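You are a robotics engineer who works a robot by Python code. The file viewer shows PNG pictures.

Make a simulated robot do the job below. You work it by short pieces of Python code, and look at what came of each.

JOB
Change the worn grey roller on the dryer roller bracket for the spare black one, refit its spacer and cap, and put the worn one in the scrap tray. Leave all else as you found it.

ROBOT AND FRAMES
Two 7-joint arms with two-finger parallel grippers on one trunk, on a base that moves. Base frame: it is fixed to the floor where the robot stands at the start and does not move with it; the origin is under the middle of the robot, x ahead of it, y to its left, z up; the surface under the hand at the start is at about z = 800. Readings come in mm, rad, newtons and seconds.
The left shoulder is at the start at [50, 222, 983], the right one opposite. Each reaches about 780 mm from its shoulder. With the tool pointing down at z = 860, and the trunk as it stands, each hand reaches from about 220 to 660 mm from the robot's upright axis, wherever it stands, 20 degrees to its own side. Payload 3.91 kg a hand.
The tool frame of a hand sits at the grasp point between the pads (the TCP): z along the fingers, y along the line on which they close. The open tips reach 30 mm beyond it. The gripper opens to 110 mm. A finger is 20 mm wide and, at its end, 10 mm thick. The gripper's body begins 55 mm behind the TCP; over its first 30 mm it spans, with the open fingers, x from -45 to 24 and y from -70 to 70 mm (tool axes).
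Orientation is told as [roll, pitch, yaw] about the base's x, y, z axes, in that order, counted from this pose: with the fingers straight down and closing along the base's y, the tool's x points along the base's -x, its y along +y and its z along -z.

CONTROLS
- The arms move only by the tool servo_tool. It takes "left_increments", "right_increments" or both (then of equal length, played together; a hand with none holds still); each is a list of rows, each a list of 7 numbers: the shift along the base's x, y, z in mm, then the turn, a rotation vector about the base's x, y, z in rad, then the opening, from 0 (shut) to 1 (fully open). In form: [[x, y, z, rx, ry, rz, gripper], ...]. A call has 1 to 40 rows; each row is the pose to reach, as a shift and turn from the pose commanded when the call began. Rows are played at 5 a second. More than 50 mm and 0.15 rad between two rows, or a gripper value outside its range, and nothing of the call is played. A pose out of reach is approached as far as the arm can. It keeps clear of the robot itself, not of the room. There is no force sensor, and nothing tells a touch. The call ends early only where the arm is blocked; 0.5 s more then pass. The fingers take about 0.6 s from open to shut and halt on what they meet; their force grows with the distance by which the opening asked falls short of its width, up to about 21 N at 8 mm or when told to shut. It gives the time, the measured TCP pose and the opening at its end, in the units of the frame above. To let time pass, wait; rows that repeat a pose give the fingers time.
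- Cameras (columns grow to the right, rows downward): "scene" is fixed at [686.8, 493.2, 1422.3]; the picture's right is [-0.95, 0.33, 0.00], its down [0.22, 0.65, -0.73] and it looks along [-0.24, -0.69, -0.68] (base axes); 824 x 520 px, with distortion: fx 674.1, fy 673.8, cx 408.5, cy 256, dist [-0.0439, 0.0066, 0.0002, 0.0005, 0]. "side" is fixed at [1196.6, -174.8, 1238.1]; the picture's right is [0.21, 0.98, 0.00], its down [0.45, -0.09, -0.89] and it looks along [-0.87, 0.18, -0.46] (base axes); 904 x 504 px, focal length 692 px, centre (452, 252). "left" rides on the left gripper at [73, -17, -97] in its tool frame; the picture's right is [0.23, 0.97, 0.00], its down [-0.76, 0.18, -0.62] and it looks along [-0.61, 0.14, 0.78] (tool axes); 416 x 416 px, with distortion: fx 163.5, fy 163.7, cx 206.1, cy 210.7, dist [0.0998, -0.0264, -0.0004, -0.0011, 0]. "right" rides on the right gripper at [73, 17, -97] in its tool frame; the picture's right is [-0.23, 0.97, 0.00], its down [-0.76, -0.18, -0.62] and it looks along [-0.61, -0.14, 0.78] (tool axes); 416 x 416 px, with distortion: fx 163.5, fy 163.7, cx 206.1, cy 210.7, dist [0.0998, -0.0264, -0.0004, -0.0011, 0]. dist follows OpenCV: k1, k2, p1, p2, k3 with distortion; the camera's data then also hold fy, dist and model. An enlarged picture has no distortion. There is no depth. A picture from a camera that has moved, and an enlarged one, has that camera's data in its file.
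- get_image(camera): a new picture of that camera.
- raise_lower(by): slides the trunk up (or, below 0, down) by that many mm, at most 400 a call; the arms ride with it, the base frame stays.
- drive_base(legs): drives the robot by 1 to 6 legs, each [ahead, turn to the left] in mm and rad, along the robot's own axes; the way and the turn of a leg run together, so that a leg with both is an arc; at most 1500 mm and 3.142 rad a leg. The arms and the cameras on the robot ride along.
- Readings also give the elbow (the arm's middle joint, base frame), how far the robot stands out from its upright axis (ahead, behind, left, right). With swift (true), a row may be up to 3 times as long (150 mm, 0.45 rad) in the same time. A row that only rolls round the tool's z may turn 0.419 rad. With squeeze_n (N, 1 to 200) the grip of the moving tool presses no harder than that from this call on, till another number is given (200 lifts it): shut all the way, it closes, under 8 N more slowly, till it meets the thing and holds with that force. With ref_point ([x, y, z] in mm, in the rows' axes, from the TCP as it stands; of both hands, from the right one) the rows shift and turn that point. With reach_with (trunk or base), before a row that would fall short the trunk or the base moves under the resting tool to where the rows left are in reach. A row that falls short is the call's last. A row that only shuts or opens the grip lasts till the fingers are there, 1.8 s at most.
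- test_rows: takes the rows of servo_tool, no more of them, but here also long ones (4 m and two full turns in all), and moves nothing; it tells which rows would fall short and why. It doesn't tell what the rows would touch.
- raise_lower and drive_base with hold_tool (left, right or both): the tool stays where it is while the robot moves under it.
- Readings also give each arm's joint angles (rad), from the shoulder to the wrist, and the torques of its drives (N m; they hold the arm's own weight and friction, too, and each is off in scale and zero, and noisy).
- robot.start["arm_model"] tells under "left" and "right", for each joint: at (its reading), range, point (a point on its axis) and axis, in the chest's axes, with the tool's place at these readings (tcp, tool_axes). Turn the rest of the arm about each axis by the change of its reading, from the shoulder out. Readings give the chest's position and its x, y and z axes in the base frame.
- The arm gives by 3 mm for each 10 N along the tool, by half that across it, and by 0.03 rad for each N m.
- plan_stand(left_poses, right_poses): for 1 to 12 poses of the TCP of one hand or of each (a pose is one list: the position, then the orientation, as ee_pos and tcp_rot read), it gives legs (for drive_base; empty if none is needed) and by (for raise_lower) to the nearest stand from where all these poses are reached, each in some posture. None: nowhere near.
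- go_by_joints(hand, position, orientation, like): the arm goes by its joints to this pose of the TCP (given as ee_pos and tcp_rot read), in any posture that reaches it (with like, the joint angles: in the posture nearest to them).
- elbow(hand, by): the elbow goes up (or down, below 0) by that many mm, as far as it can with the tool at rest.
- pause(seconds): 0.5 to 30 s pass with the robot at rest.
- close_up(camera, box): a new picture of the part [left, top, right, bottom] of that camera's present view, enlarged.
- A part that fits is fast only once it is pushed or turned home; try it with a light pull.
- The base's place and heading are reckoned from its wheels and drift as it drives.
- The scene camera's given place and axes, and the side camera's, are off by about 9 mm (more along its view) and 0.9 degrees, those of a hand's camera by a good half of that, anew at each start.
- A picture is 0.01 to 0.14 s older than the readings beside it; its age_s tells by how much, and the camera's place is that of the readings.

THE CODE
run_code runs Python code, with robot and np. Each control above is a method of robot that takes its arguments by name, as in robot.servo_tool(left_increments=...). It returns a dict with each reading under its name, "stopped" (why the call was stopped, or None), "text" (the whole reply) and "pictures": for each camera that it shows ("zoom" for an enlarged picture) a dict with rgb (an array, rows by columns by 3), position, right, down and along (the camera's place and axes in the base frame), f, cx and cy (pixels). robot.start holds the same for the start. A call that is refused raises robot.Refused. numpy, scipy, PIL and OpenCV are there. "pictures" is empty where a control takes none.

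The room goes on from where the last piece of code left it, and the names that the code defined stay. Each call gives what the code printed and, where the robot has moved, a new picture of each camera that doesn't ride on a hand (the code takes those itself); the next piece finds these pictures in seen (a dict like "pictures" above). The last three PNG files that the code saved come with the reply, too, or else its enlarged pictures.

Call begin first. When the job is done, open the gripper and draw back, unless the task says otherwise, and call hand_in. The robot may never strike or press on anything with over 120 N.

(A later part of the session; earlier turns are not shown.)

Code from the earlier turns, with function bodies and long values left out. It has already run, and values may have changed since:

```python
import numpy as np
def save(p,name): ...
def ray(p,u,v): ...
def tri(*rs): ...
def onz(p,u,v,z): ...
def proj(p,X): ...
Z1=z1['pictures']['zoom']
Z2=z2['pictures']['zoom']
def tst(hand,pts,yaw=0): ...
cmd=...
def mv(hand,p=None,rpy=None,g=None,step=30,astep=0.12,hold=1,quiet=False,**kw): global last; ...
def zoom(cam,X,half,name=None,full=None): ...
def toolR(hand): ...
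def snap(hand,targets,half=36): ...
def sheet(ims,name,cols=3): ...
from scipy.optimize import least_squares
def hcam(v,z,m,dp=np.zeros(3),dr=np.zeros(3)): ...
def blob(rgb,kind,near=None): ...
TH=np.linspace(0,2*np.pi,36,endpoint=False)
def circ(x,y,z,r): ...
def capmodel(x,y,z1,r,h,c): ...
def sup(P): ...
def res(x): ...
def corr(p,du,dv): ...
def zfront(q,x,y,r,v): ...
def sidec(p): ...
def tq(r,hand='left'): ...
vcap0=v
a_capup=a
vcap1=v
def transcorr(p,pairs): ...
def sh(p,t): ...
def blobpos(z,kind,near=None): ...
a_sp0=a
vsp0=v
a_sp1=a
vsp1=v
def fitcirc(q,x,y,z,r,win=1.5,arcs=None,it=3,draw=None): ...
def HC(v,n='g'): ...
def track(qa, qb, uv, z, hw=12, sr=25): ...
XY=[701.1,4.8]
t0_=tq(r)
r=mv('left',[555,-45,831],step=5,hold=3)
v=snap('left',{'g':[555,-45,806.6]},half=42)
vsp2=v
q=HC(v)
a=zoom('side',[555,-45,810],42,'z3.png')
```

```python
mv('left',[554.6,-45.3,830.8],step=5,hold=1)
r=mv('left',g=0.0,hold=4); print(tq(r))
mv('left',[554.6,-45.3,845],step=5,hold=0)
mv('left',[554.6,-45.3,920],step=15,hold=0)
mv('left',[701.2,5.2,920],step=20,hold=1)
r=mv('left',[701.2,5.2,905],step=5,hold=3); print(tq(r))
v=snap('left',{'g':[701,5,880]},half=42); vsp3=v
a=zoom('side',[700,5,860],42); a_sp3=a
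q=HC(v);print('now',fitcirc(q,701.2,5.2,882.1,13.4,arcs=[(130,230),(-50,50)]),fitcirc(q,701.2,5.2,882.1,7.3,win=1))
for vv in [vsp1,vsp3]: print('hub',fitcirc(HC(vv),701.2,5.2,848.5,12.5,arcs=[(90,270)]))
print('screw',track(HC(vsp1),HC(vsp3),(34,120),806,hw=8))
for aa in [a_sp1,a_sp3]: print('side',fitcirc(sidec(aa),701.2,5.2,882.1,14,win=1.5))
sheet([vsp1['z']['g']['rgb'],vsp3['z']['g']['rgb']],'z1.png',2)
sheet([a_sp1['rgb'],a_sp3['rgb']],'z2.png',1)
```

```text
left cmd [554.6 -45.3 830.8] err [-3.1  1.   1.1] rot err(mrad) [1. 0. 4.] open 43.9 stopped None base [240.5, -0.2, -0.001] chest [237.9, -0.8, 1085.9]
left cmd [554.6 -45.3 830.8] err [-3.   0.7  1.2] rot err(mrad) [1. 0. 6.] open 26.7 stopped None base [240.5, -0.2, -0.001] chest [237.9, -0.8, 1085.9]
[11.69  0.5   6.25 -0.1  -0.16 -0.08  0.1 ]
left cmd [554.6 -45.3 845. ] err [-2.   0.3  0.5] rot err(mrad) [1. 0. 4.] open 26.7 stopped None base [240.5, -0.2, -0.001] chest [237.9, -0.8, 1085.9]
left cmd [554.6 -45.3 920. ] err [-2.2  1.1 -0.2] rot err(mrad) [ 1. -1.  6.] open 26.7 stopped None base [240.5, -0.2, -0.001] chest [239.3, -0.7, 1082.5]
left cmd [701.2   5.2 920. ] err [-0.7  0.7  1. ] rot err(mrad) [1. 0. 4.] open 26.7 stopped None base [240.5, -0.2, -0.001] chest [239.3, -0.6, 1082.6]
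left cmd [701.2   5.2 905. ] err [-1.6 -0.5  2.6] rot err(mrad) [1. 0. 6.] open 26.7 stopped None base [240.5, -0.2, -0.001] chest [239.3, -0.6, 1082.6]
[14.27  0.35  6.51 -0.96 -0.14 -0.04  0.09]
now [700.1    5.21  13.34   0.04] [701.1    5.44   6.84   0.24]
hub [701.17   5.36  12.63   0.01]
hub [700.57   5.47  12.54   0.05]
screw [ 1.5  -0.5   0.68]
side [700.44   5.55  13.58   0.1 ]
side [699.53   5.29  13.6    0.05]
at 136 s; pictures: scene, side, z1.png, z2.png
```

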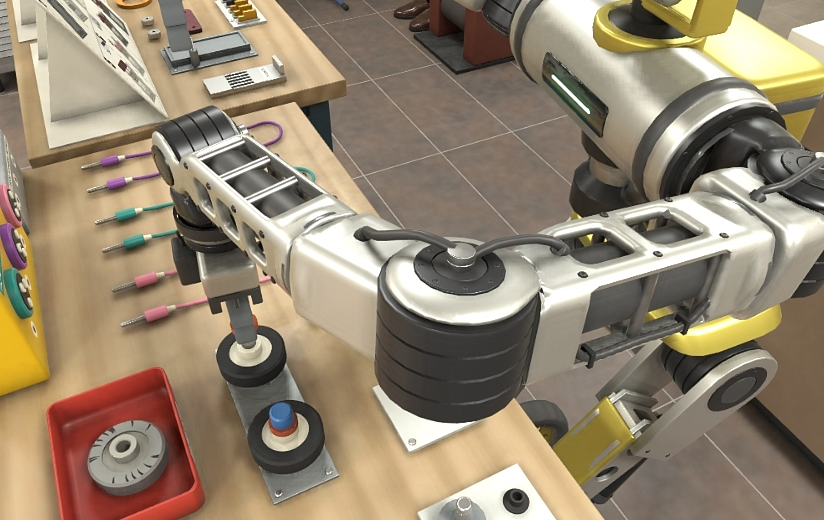

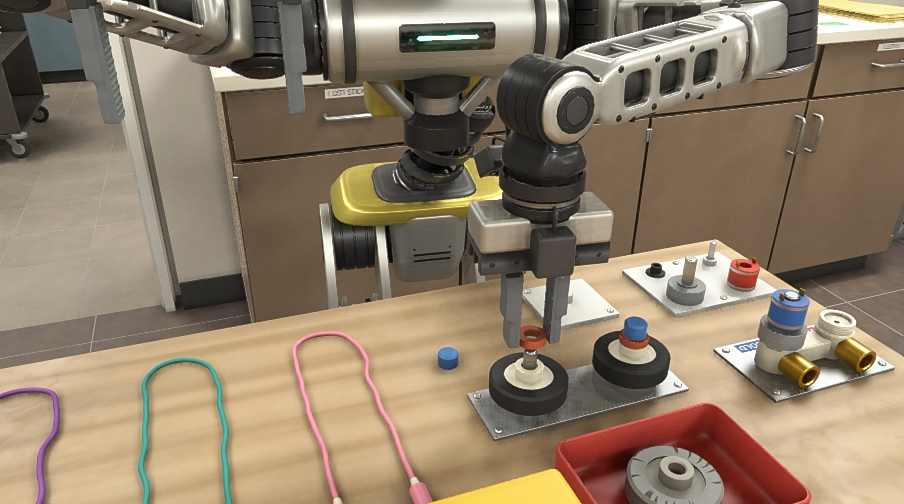

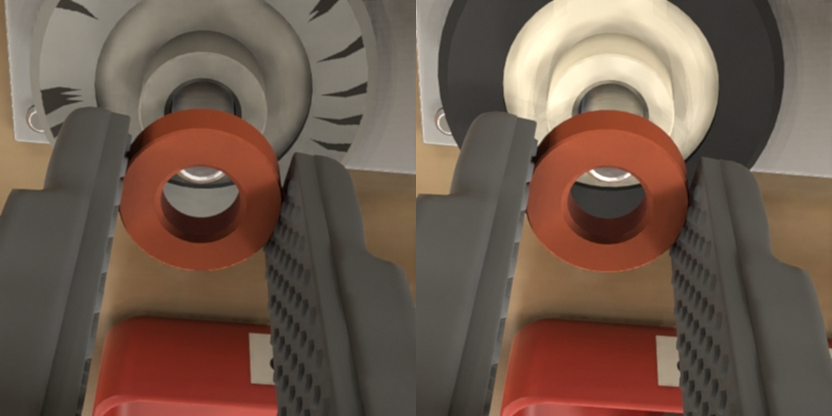

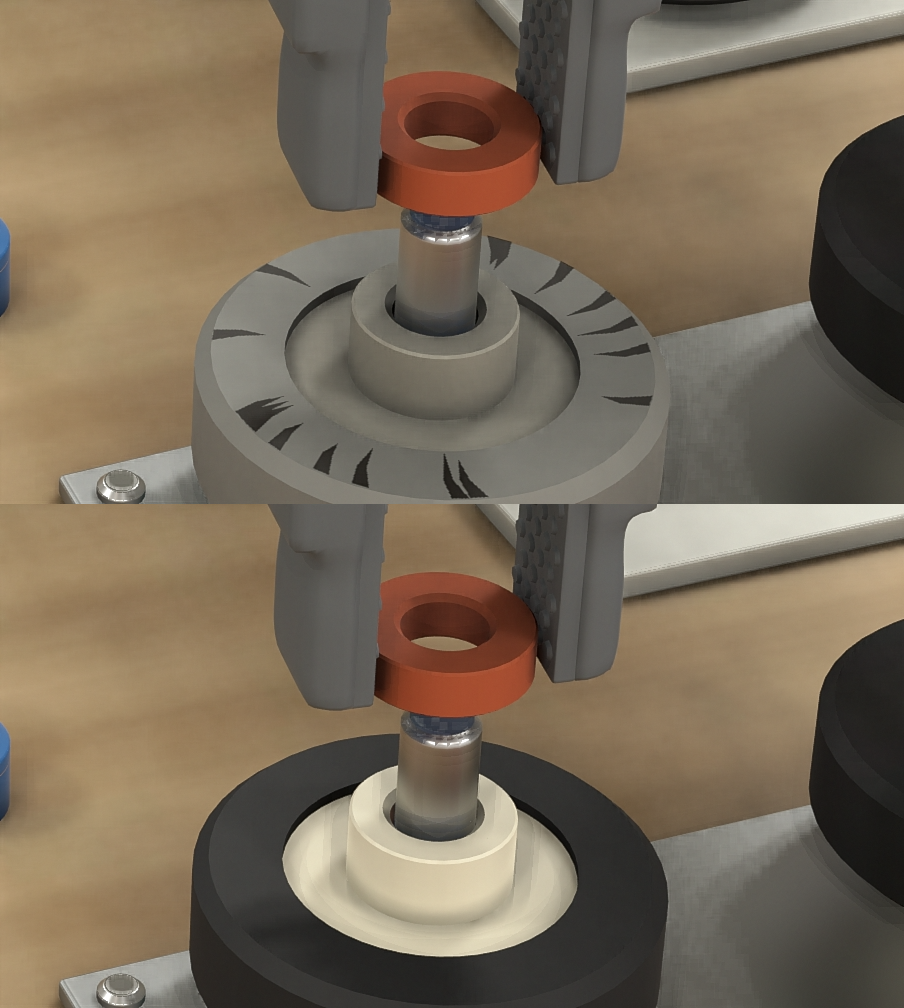

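```python
XY=[701.6,5.3]
r=mv('left',XY+[900],step=2,hold=2); t0_=tq(r); print(t0_)
for zz in [897,895,893,890,886,882,880,879,878]:
    r=mv('left',XY+[zz],step=1,hold=2); print(tq(r))
    if tq(r)[0]<t0_[0]-2.0 or (zz<881 and tq(r)[2]<t0_[2]-0.45): print('contact');break
a=zoom('side',[700,5,860],42); sheet([a_sp0['rgb'],a['rgb']],'z2.png',1)
v=snap('left',{'g':[701,5,855]},half=42); sheet([vsp0['z']['g']['rgb'],v['z']['g']['rgb']],'z1.png',2)
```

```text
left cmd [701.6   5.3 900. ] err [-2.6 -0.6  1.2] rot err(mrad) [1. 0. 6.] open 26.7 stopped None base [240.5, -0.2, -0.001] chest [239.3, -0.6, 1082.6]
[14.16  0.34  6.37 -0.88 -0.14 -0.07  0.1 ]
left cmd [701.6   5.3 897. ] err [-1.3 -0.3  0.6] rot err(mrad) [1. 0. 6.] open 26.7 stopped None base [240.5, -0.2, -0.001] chest [239.3, -0.6, 1082.6]
[14.24  0.14  6.45 -0.85 -0.13 -0.05  0.11]
left cmd [701.6   5.3 895. ] err [-1.6 -0.3  1.3] rot err(mrad) [ 1. -1.  6.] open 26.7 stopped None base [240.5, -0.2, -0.001] chest [239.3, -0.6, 1082.6]
[14.05  1.02  6.45 -0.88 -0.11 -0.02  0.1 ]
left cmd [701.6   5.3 893. ] err [-1.   0.1 -0.3] rot err(mrad) [ 2. -1.  6.] open 26.7 stopped None base [240.5, -0.2, -0.001] chest [239.3, -0.6, 1082.6]
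[14.12  1.03  6.61 -0.43  0.   -0.21  0.04]
left cmd [701.6   5.3 890. ] err [-2.7  0.8 -0.7] rot err(mrad) [1. 0. 6.] open 26.7 stopped None base [240.5, -0.2, -0.001] chest [239.3, -0.7, 1082.6]
[14.18  0.36  6.42 -0.73 -0.15 -0.02  0.11]
left cmd [701.6   5.3 886. ] err [-1.3  0.   1.4] rot err(mrad) [1. 0. 6.] open 26.7 stopped None base [240.5, -0.2, -0.001] chest [239.3, -0.6, 1082.6]
[13.96  0.3   6.47 -0.79 -0.16 -0.05  0.09]
left cmd [701.6   5.3 882. ] err [-0.6 -0.4  0.1] rot err(mrad) [1. 0. 6.] open 26.7 stopped None base [240.5, -0.2, -0.001] chest [239.3, -0.6, 1082.6]
[14.53  0.32  6.46 -0.78 -0.13 -0.07  0.11]
left cmd [701.6   5.3 880. ] err [-1.6  0.3  0.4] rot err(mrad) [1. 0. 6.] open 26.6 stopped None base [240.5, -0.2, -0.001] chest [239.3, -0.6, 1082.6]
[14.14  0.22  6.43 -0.76 -0.14 -0.04  0.1 ]
left cmd [701.6   5.3 879. ] err [-1.7  0.1  1.2] rot err(mrad) [ 1. -1.  6.] open 26.7 stopped None base [240.5, -0.2, -0.001] chest [239.1, -0.6, 1082.6]
[13.31  0.24  5.75 -0.6  -0.14 -0.09  0.11]
contact
at 146 s; pictures: scene, side, z2.png, z1.png
```

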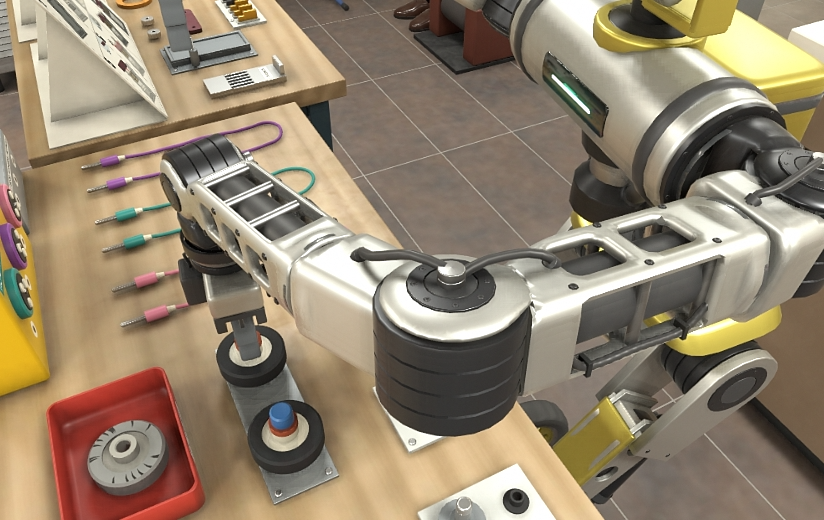

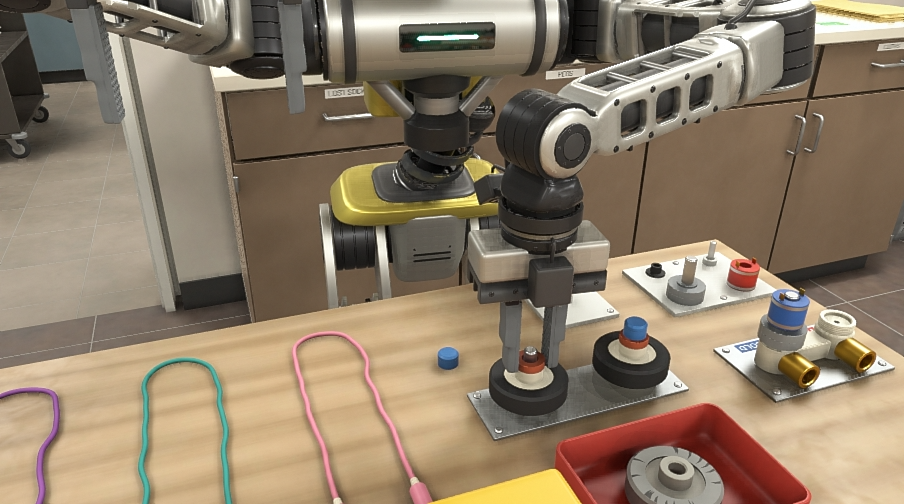

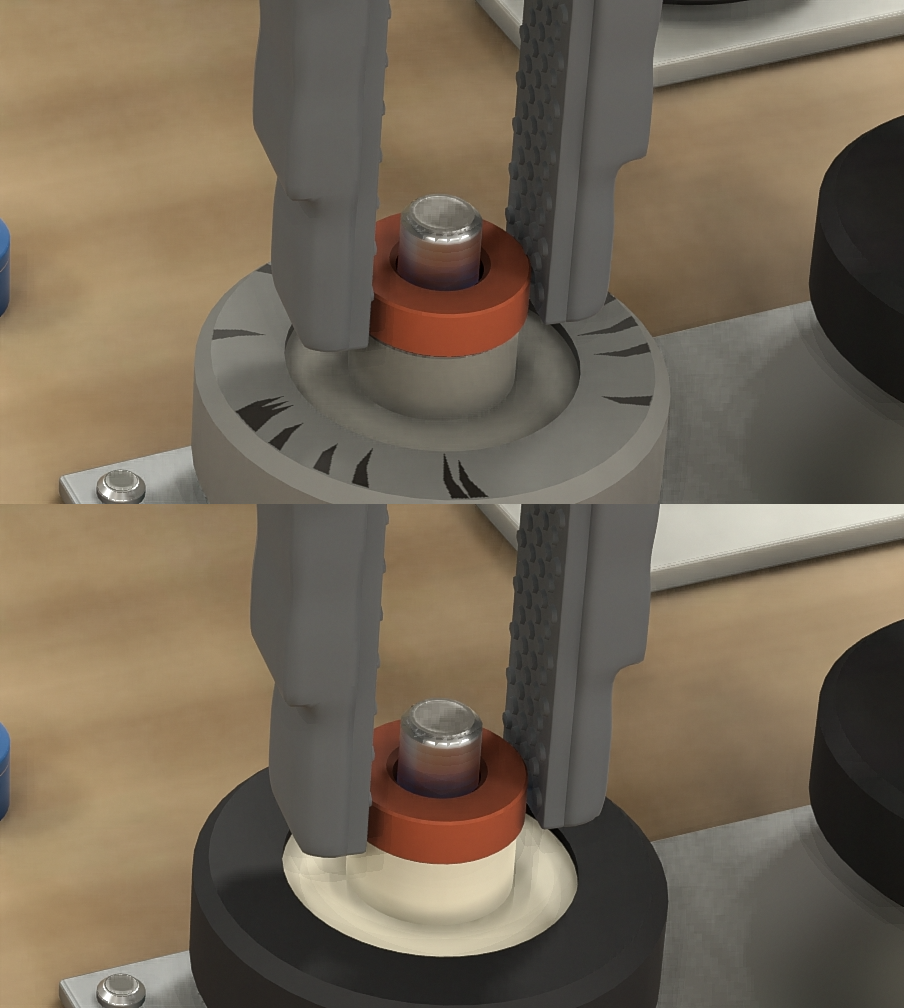

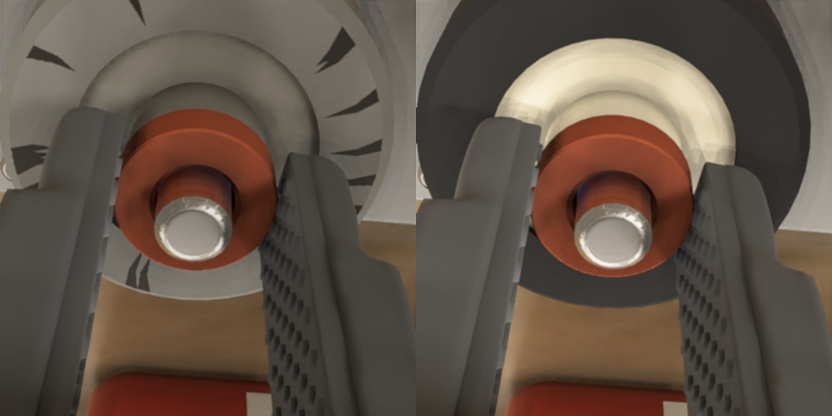

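```python
mv('left',g=0.38,hold=3)
mv('left',XY+[915],step=10,hold=1)
a=zoom('side',[700,5,860],42,'z1.png')
mv('left',[620,-55,915],step=25,g=0.33,hold=1)
mv('left',[620,-55,850],step=15,hold=0)
r=mv('left',[620,-55,832.3],step=5,hold=3); print(tq(r))
v=snap('left',{'g':[620,-55,808.5]},half=42); vcap2=v
def capfit(v,x,y,z1):
    q=HC(v);P=blob(q['rgb'],'blue');s=sup(P)
    use=np.abs(np.sin(TH+0.0))>0.55 if cmd['left']['g']==0 or v is vcap0 or v is vcap1 else np.ones(36,bool)
    so=least_squares(lambda p:(sup(proj(q,capmodel(p[0],p[1],z1,10.8,15,2)))-s)[use],[x,y],loss='soft_l1')
    return so.x-[x,y],np.std(so.fun)
print(capfit(vcap0,701.2,5.2,871.8),capfit(vcap1,701.2,5.2,903),capfit(vcap2,620,-55,815.3))
sheet([vcap1['z']['g']['rgb'],vcap2['z']['g']['rgb']],'z2.png',2)
a=zoom('side',[620,-55,810],42,'z3.png')
```

```text
left cmd [701.6   5.3 879. ] err [-2.9 -1.   0.5] rot err(mrad) [1. 0. 4.] open 41.8 stopped None base [240.5, -0.2, -0.001] chest [239.3, -0.6, 1082.6]
left cmd [701.6   5.3 915. ] err [-2.1 -0.5 -1. ] rot err(mrad) [ 1. -1.  6.] open 41.8 stopped None base [240.5, -0.2, -0.001] chest [239.6, -0.3, 1078.9]
left cmd [620. -55. 915.] err [-2.6 -0.4 -1.4] rot err(mrad) [-1. -1.  6.] open 36.6 stopped None base [240.5, -0.2, -0.001] chest [239.6, -0.3, 1079.0]
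left cmd [620. -55. 850.] err [-2.  -0.5 -1.2] rot err(mrad) [-1. -1.  6.] open 36.6 stopped None base [240.5, -0.2, -0.001] chest [239.6, -0.3, 1079.0]
left cmd [620.  -55.  832.3] err [-1.9  0.5 -0.8] rot err(mrad) [ 1. -1.  4.] open 36.6 stopped None base [240.5, -0.2, -0.001] chest [239.6, -0.3, 1079.0]
[13.28  1.1   6.47 -0.25 -0.13 -0.04  0.1 ]
(array([-0.4 ,  0.56]), np.float64(1.9797251179551874)) (array([-0.46,  0.48]), np.float64(1.605327792958693)) (array([-0.63,  0.09]), np.float64(1.6586428580403163))
at 153 s; pictures: scene, side, z1.png, z2.png, z3.png
```

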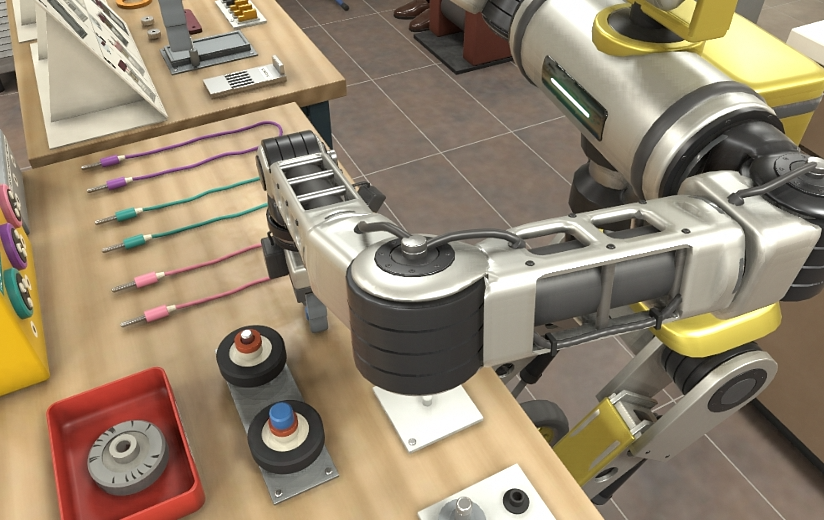

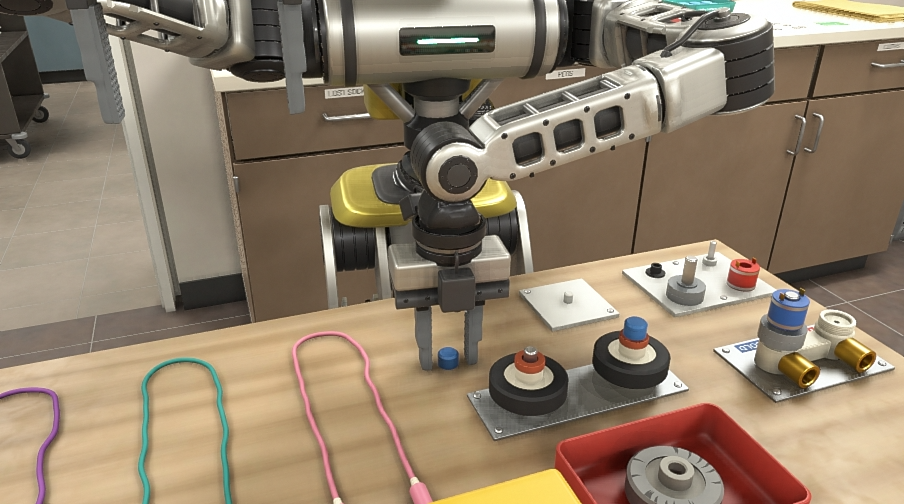

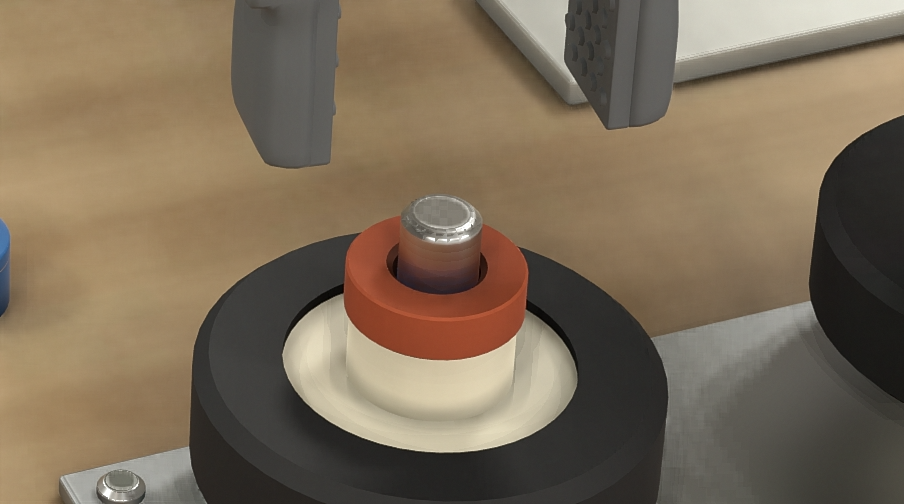

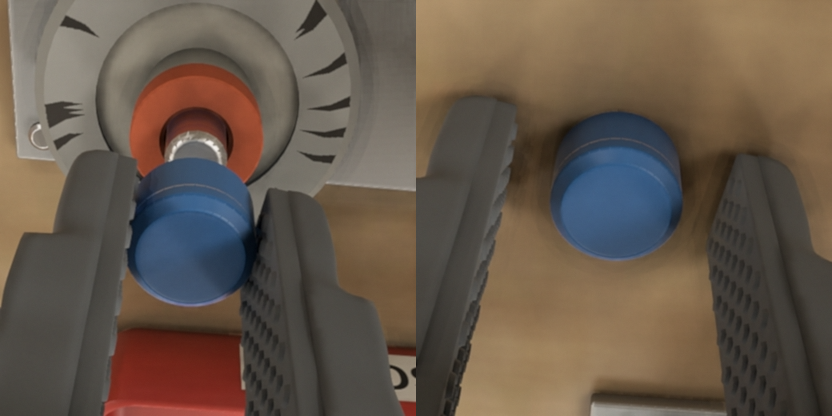

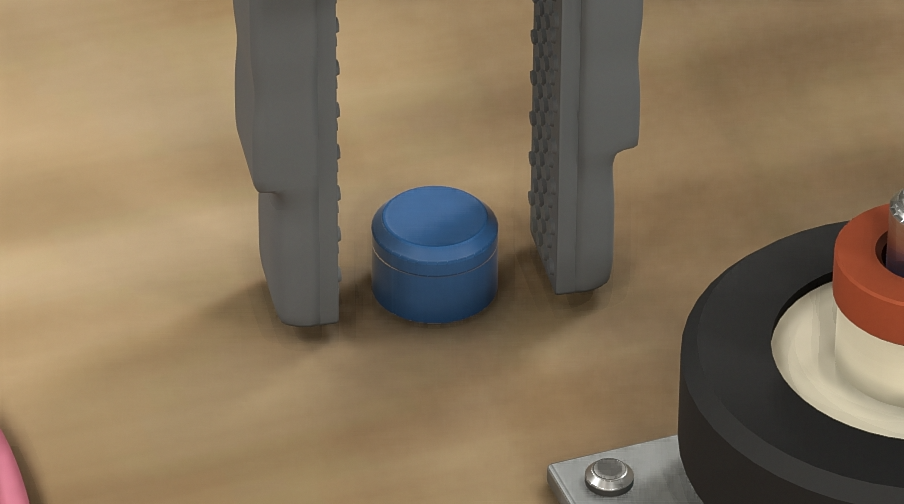

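```python
mv('left',[619.9,-55.2,832.8],step=5,hold=1)
r=mv('left',g=0.0,hold=4); print(tq(r))
mv('left',[619.9,-55.2,845],step=5,hold=0)
mv('left',[619.9,-55.2,925],step=15,hold=0)
mv('left',[701.3,5.2,925],step=20,hold=1)
r=mv('left',[701.3,5.2,920.5],step=5,hold=3); print(tq(r))
v=snap('left',{'g':[701,5,880]},half=42); vcap3=v
a=zoom('side',[700,5,875],42); a_cap3=a
print(capfit(vcap1,701.2,5.2,903),capfit(vcap3,701.3,5.2,903))
for vv in [vcap1,vcap3]: print('spacer',fitcirc(HC(vv),701.2,5.2,856.5,13.4,arcs=[(110,250)]),'shaft',fitcirc(HC(vv),701.2,5.2,866.3,4.5,win=0.8,arcs=[(110,250)]))
for aa in [a_capup,a_cap3]: print('side',fitcirc(sidec(aa),701.2,5.2,903,8.8,win=1.0),blobpos(aa,'blue'))
sheet([vcap1['z']['g']['rgb'],vcap3['z']['g']['rgb']],'z1.png',2)
sheet([a_capup['rgb'],a_cap3['rgb']],'z2.png',1)
```

```text
left cmd [619.9 -55.2 832.8] err [-1.7  0.8 -1.1] rot err(mrad) [ 1. -1.  6.] open 36.6 stopped None base [240.5, -0.2, -0.001] chest [239.6, -0.3, 1079.0]
left cmd [619.9 -55.2 832.8] err [-1.7  0.8 -1.1] rot err(mrad) [ 1. -1.  6.] open 21.1 stopped None base [240.5, -0.2, -0.001] chest [239.6, -0.3, 1079.0]
[12.9   0.51  6.43 -0.41 -0.17 -0.07  0.1 ]
left cmd [619.9 -55.2 845. ] err [-2.1 -0.2 -0.1] rot err(mrad) [-1. -1.  4.] open 21.1 stopped None base [240.5, -0.2, -0.001] chest [239.6, -0.3, 1079.0]
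left cmd [619.9 -55.2 925. ] err [-0.8 -0.3  1.2] rot err(mrad) [ 1. -1.  6.] open 21.1 stopped None base [240.5, -0.2, -0.001] chest [238.8, -0.9, 1085.6]
left cmd [701.3   5.2 925. ] err [ 0.2 -1.5  0.4] rot err(mrad) [-1. -0.  6.] open 21.1 stopped None base [240.5, -0.2, -0.001] chest [238.8, -0.9, 1085.6]
left cmd [701.3   5.2 920.5] err [-0.9 -0.5 -1. ] rot err(mrad) [ 1. -1.  6.] open 21.1 stopped None base [240.5, -0.2, -0.001] chest [238.8, -0.9, 1085.6]
[14.4   0.72  6.4  -0.95 -0.14 -0.04  0.1 ]
(array([-0.46,  0.48]), np.float64(1.605327792958693)) (array([-0.75,  0.53]), np.float64(1.4460339892491552))
spacer [701.79   6.08  13.68   0.02] shaft [701.67   5.93   4.52   0.03]
spacer [700.91   5.95  13.78   0.03] shaft [700.62   6.07   4.54   0.03]
side [701.31   4.47   8.97   0.04] [392.    52.67 524.33 208.33]
side [703.08   4.94   8.52   0.24] [395.    60.33 527.   216.  ]
at 160 s; pictures: scene, side, z1.png, z2.png
```

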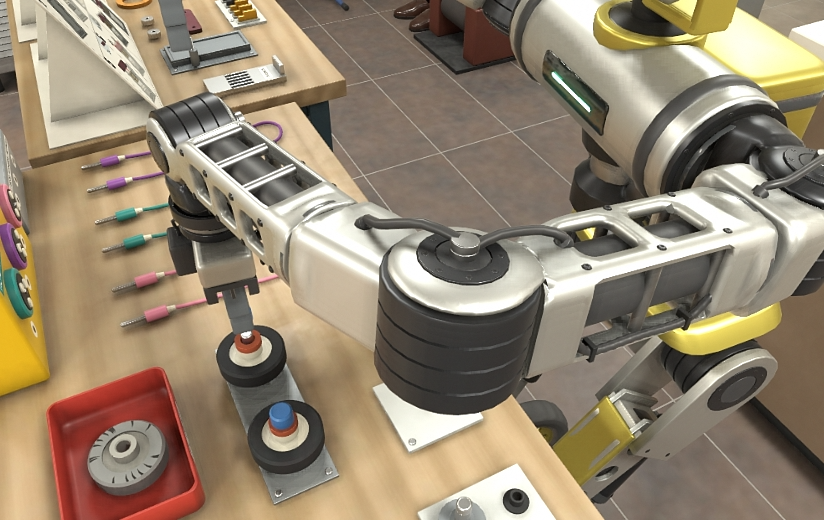

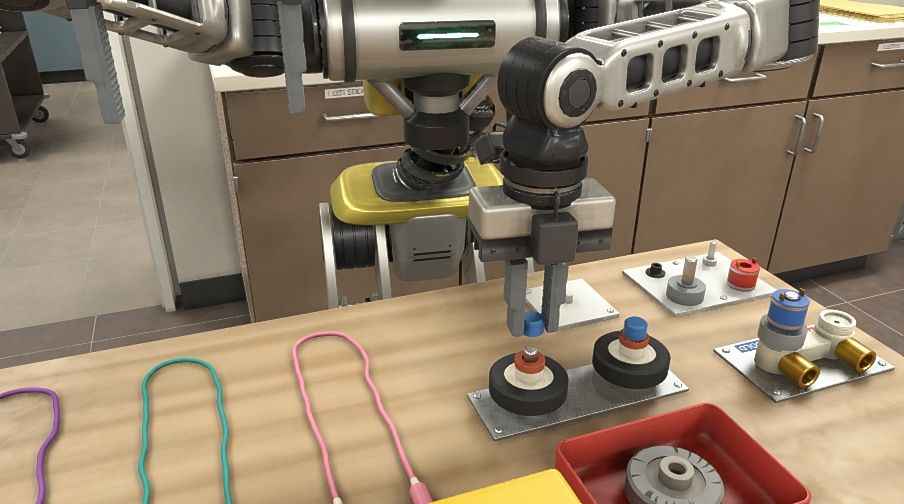

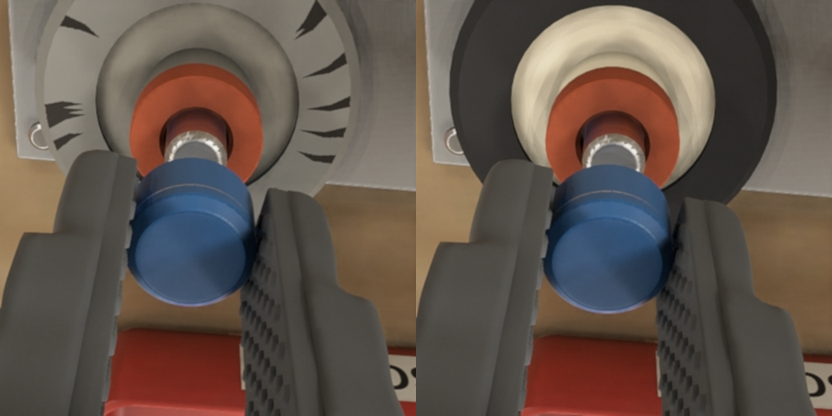

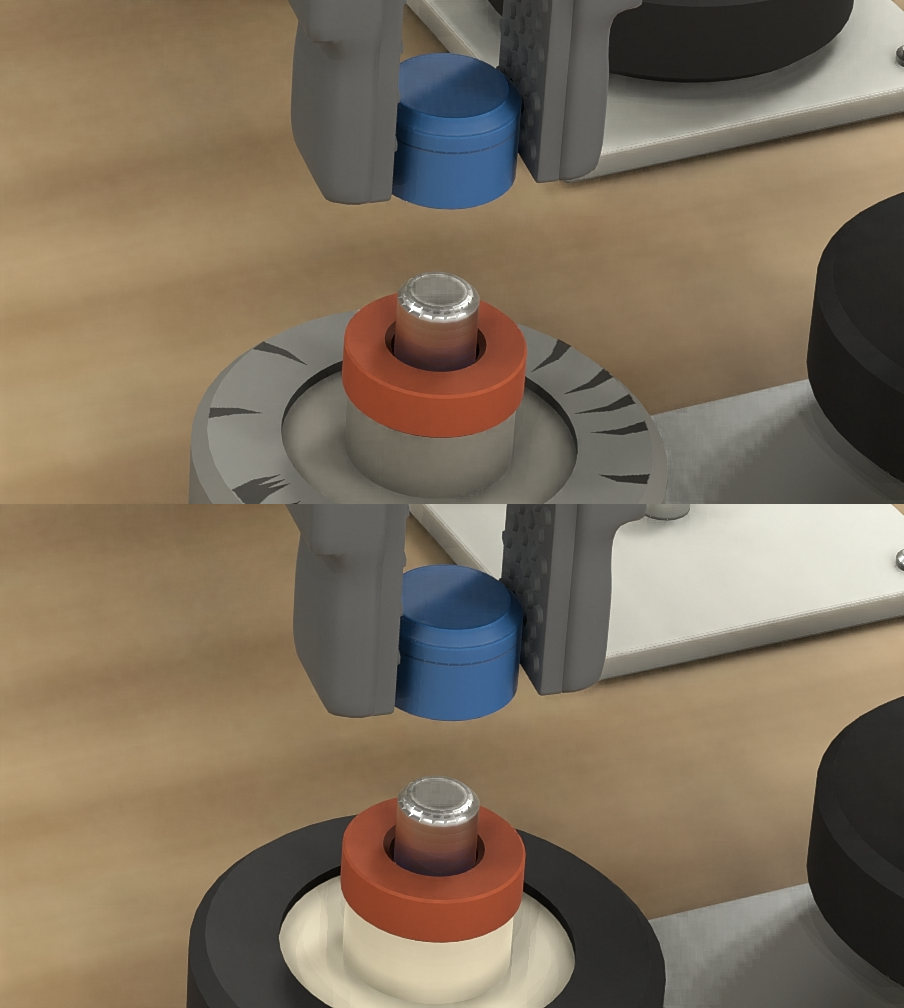

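```python
XY=[700.9,5.3]
r=mv('left',XY+[902],step=4,hold=3); t0_=tq(r); print(t0_)
a=zoom('side',[700,5,865],42,'z1.png');print(blobpos(a,'blue'))
for zz in [899,897,895.5,894,892.5,891,889.5]:
    r=mv('left',XY+[zz],step=1,hold=2); print(tq(r))
    a=zoom('side',[700,5,865],42);print(blobpos(a,'blue'))
    if tq(r)[0]<t0_[0]-3.0: print('contact');break
save(a,'z2.png')
v=snap('left',{'g':[701,5,865]},half=42); sheet([vcap0['z']['g']['rgb'],v['z']['g']['rgb']],'z3.png',2)
```

```text
left cmd [700.9   5.3 902. ] err [-1.6 -0.1  0.2] rot err(mrad) [ 1. -1.  6.] open 21.1 stopped None base [240.5, -0.2, -0.001] chest [238.8, -0.9, 1085.6]
[14.59  0.44  6.55 -0.82 -0.14 -0.05  0.11]
[391.33 100.   523.67 255.33]
left cmd [700.9   5.3 899. ] err [-1.6 -0.3  0.9] rot err(mrad) [ 1. -1.  4.] open 21.1 stopped None base [240.5, -0.2, -0.001] chest [238.8, -1.0, 1085.6]
[14.07  1.08  6.43 -0.8  -0.13 -0.03  0.1 ]
[387.   111.67 519.67 266.  ]
left cmd [700.9   5.3 897. ] err [-1.2 -0.4  0.7] rot err(mrad) [ 1. -1.  6.] open 21.1 stopped None base [240.5, -0.2, -0.001] chest [238.8, -0.9, 1085.6]
[14.28  0.6   6.45 -0.68 -0.11 -0.05  0.1 ]
[387.   126.33 519.   280.67]
left cmd [700.9   5.3 895.5] err [-0.7 -0.7  1.3] rot err(mrad) [ 1. -3.  6.] open 21.1 stopped None base [240.5, -0.2, -0.001] chest [238.6, -0.9, 1085.6]
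[12.77  0.03  5.49 -0.45  0.01 -0.15  0.11]
[389.   132.33 522.33 286.67]
left cmd [700.9   5.3 894. ] err [-1.6 -0.1  0.6] rot err(mrad) [-1. -4.  3.] open 21.1 stopped None base [240.5, -0.3, -0.001] chest [239.0, -1.0, 1085.6]
[13.19  0.39  6.16  0.    0.38  0.13  0.1 ]
[390.67 143.33 523.33 298.33]
left cmd [700.9   5.3 892.5] err [-1.9 -0.8  0.5] rot err(mrad) [ 2. -2.  7.] open 21.1 stopped None base [240.5, -0.2, -0.001] chest [238.9, -0.8, 1085.6]
[12.7  -0.8   6.33  0.31  0.62 -0.14  0.1 ]
[389.   151.33 521.67 314.67]
left cmd [700.9   5.3 891. ] err [-1.2  0.7  0. ] rot err(mrad) [-2. -5.  3.] open 21.1 stopped None base [240.5, -0.3, -0.001] chest [238.9, -1.0, 1085.6]
[13.07  0.31  6.05  0.09  0.41  0.15  0.1 ]
[389.67 160.   523.33 317.33]
left cmd [700.9   5.3 889.5] err [-1.6  0.2 -0.5] rot err(mrad) [-2. -5.  3.] open 21.1 stopped None base [240.5, -0.2, -0.001] chest [239.0, -1.0, 1085.6]
[13.35  0.48  6.    0.1   0.41  0.22  0.1 ]
[389.67 167.   521.33 321.  ]
at 168 s; pictures: scene, side, z1.png, z2.png, z3.png
```

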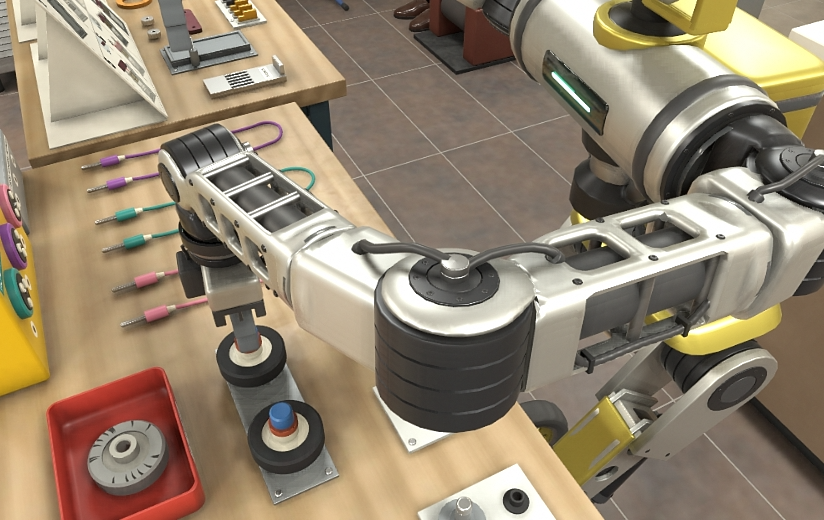

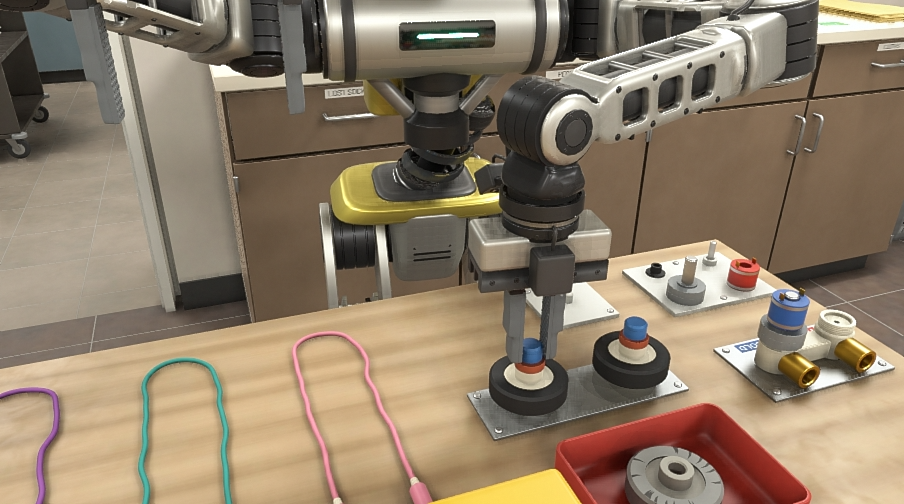

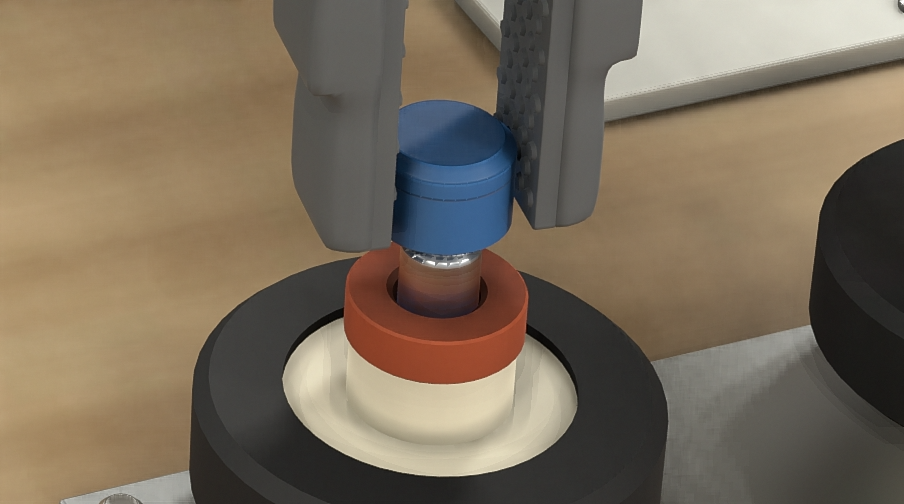

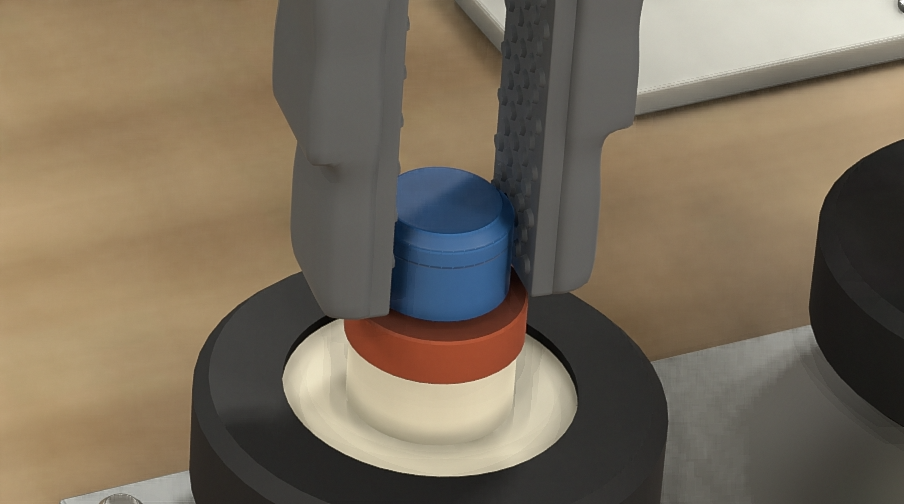

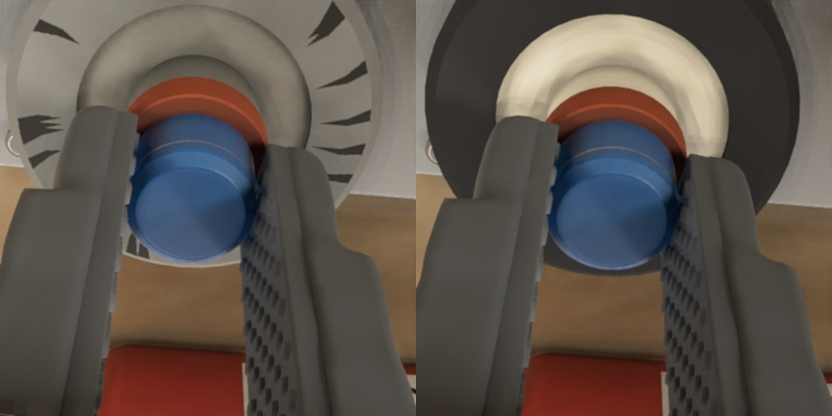

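```python
for zz in [888.3,887,885.5,884]:
    r=mv('left',XY+[zz],step=1,hold=2); print(tq(r))
    a=zoom('side',[700,5,865],42);print(blobpos(a,'blue'))
    if tq(r)[0]<t0_[0]-7.0: print('firm');break
save(a,'z1.png')
```

```text
left cmd [700.9   5.3 888.3] err [-0.7 -0.7  1.2] rot err(mrad) [ 0. -5.  3.] open 21.1 stopped None base [240.5, -0.2, -0.001] chest [239.0, -0.9, 1085.6]
[12.81 -0.66  6.09  0.29  0.58  0.04  0.1 ]
[389.   170.33 522.   324.33]
left cmd [700.9   5.3 887. ] err [-0.6 -0.6  2.3] rot err(mrad) [-2. -5.  3.] open 21.1 stopped None base [240.5, -0.2, -0.001] chest [238.7, -1.0, 1085.6]
[12.02  0.    5.1   0.24  0.4   0.19  0.09]
[389.   171.33 522.67 325.33]
left cmd [700.9   5.3 885.5] err [-0.5 -0.6  3.8] rot err(mrad) [-2. -0.  3.] open 21.1 stopped None base [240.4, -0.2, -0.001] chest [238.4, -0.9, 1085.6]
[11.55 -0.11  4.83 -0.18  0.   -0.22  0.1 ]
[389.   171.67 521.67 326.  ]
left cmd [700.9   5.3 884. ] err [-0.5 -0.6  5.3] rot err(mrad) [ 0. -2.  1.] open 21.1 stopped None base [240.5, -0.2, -0.001] chest [237.8, 0.3, 1084.0]
[10.22 -0.54  3.72 -0.16  0.   -0.37  0.12]
[389.   171.67 522.67 326.  ]
at 172 s; pictures: scene, side, z1.png
```

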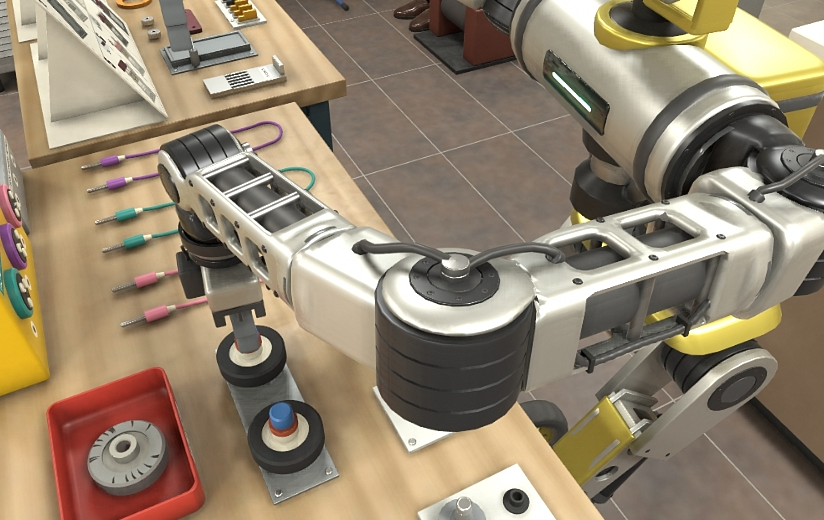

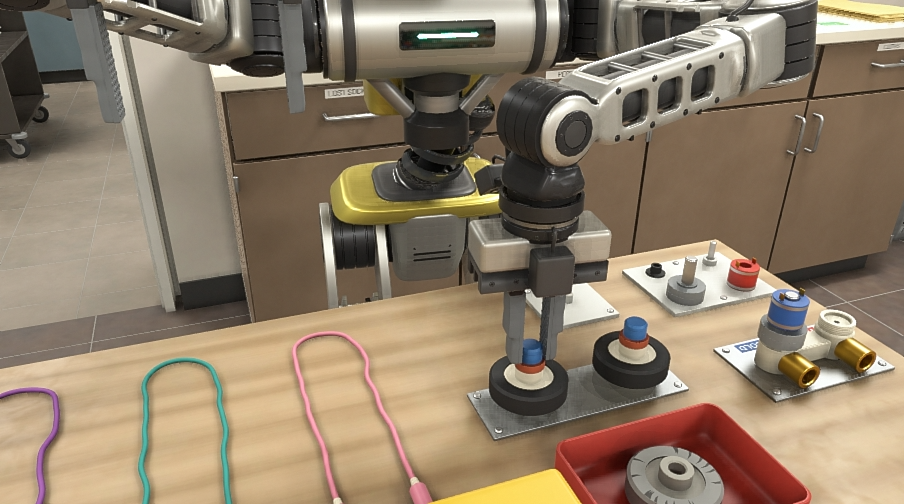

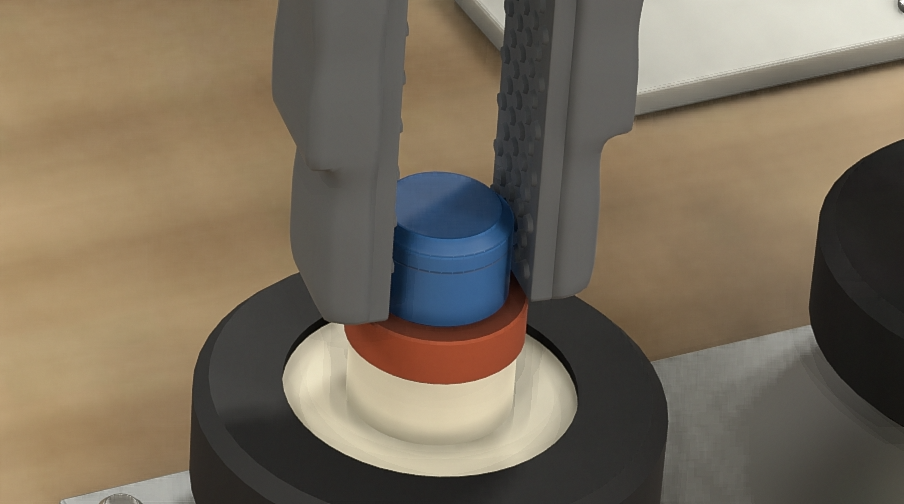

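```python
r=mv('left',XY+[887.5],step=2,hold=1); print(tq(r))
mv('left',g=0.4,hold=3)
mv('left',XY+[920],step=8,hold=1)
a=zoom('side',[700,5,865],42,'z1.png');print(blobpos(a,'blue',near=np.array([440,250])))
mv('left',[660,40,1000],step=20,g=1.0,hold=2)
n2=robot.close_up(camera='side',box=[455,290,705,445])['pictures']['zoom']
n1=robot.close_up(camera='scene',box=[190,300,370,510])['pictures']['zoom']
sheet([Z2['rgb'],n2['rgb']],'z2.png',1)
sheet([Z1['rgb'],n1['rgb']],'z3.png',1)
for z in (Z2,n2): print(blobpos(z,'blue',near=np.array([292,200])))
for z in (Z1,n1): print(blobpos(z,'blue',near=np.array([331,85])))
```

```text
left cmd [700.9   5.3 887.5] err [-0.5 -0.6  1.8] rot err(mrad) [-2. -2.  3.] open 21.1 stopped None base [240.5, -0.3, -0.001] chest [238.9, -0.4, 1085.1]
[12.24  0.06  5.07  0.4   0.39  0.16  0.16]
left cmd [700.9   5.3 887.5] err [-1.7 -1.3  0.7] rot err(mrad) [-2. -2.  3.] open 43.9 stopped None base [240.5, -0.2, -0.001] chest [238.9, -0.3, 1085.2]
left cmd [700.9   5.3 920. ] err [-2.9  0.9  0.1] rot err(mrad) [-1. -3.  4.] open 43.9 stopped None base [240.5, -0.2, -0.001] chest [238.9, -0.3, 1085.2]
[368.67 171.   515.   326.  ]
left cmd [ 660.   40. 1000.] err [-2.  -2.5  0.7] rot err(mrad) [-1. -3.  4.] open 110.1 stopped None base [240.5, -0.2, -0.001] chest [239.0, -0.3, 1083.3]
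[252.67 157.67 331.33 241.33]
[252.67 157.33 331.33 241.33]
[303.67  56.33 358.67 112.67]
[302.67  56.33 358.67 113.  ]
at 176 s; pictures: scene, side, z1.png, z2.png, z3.png
```

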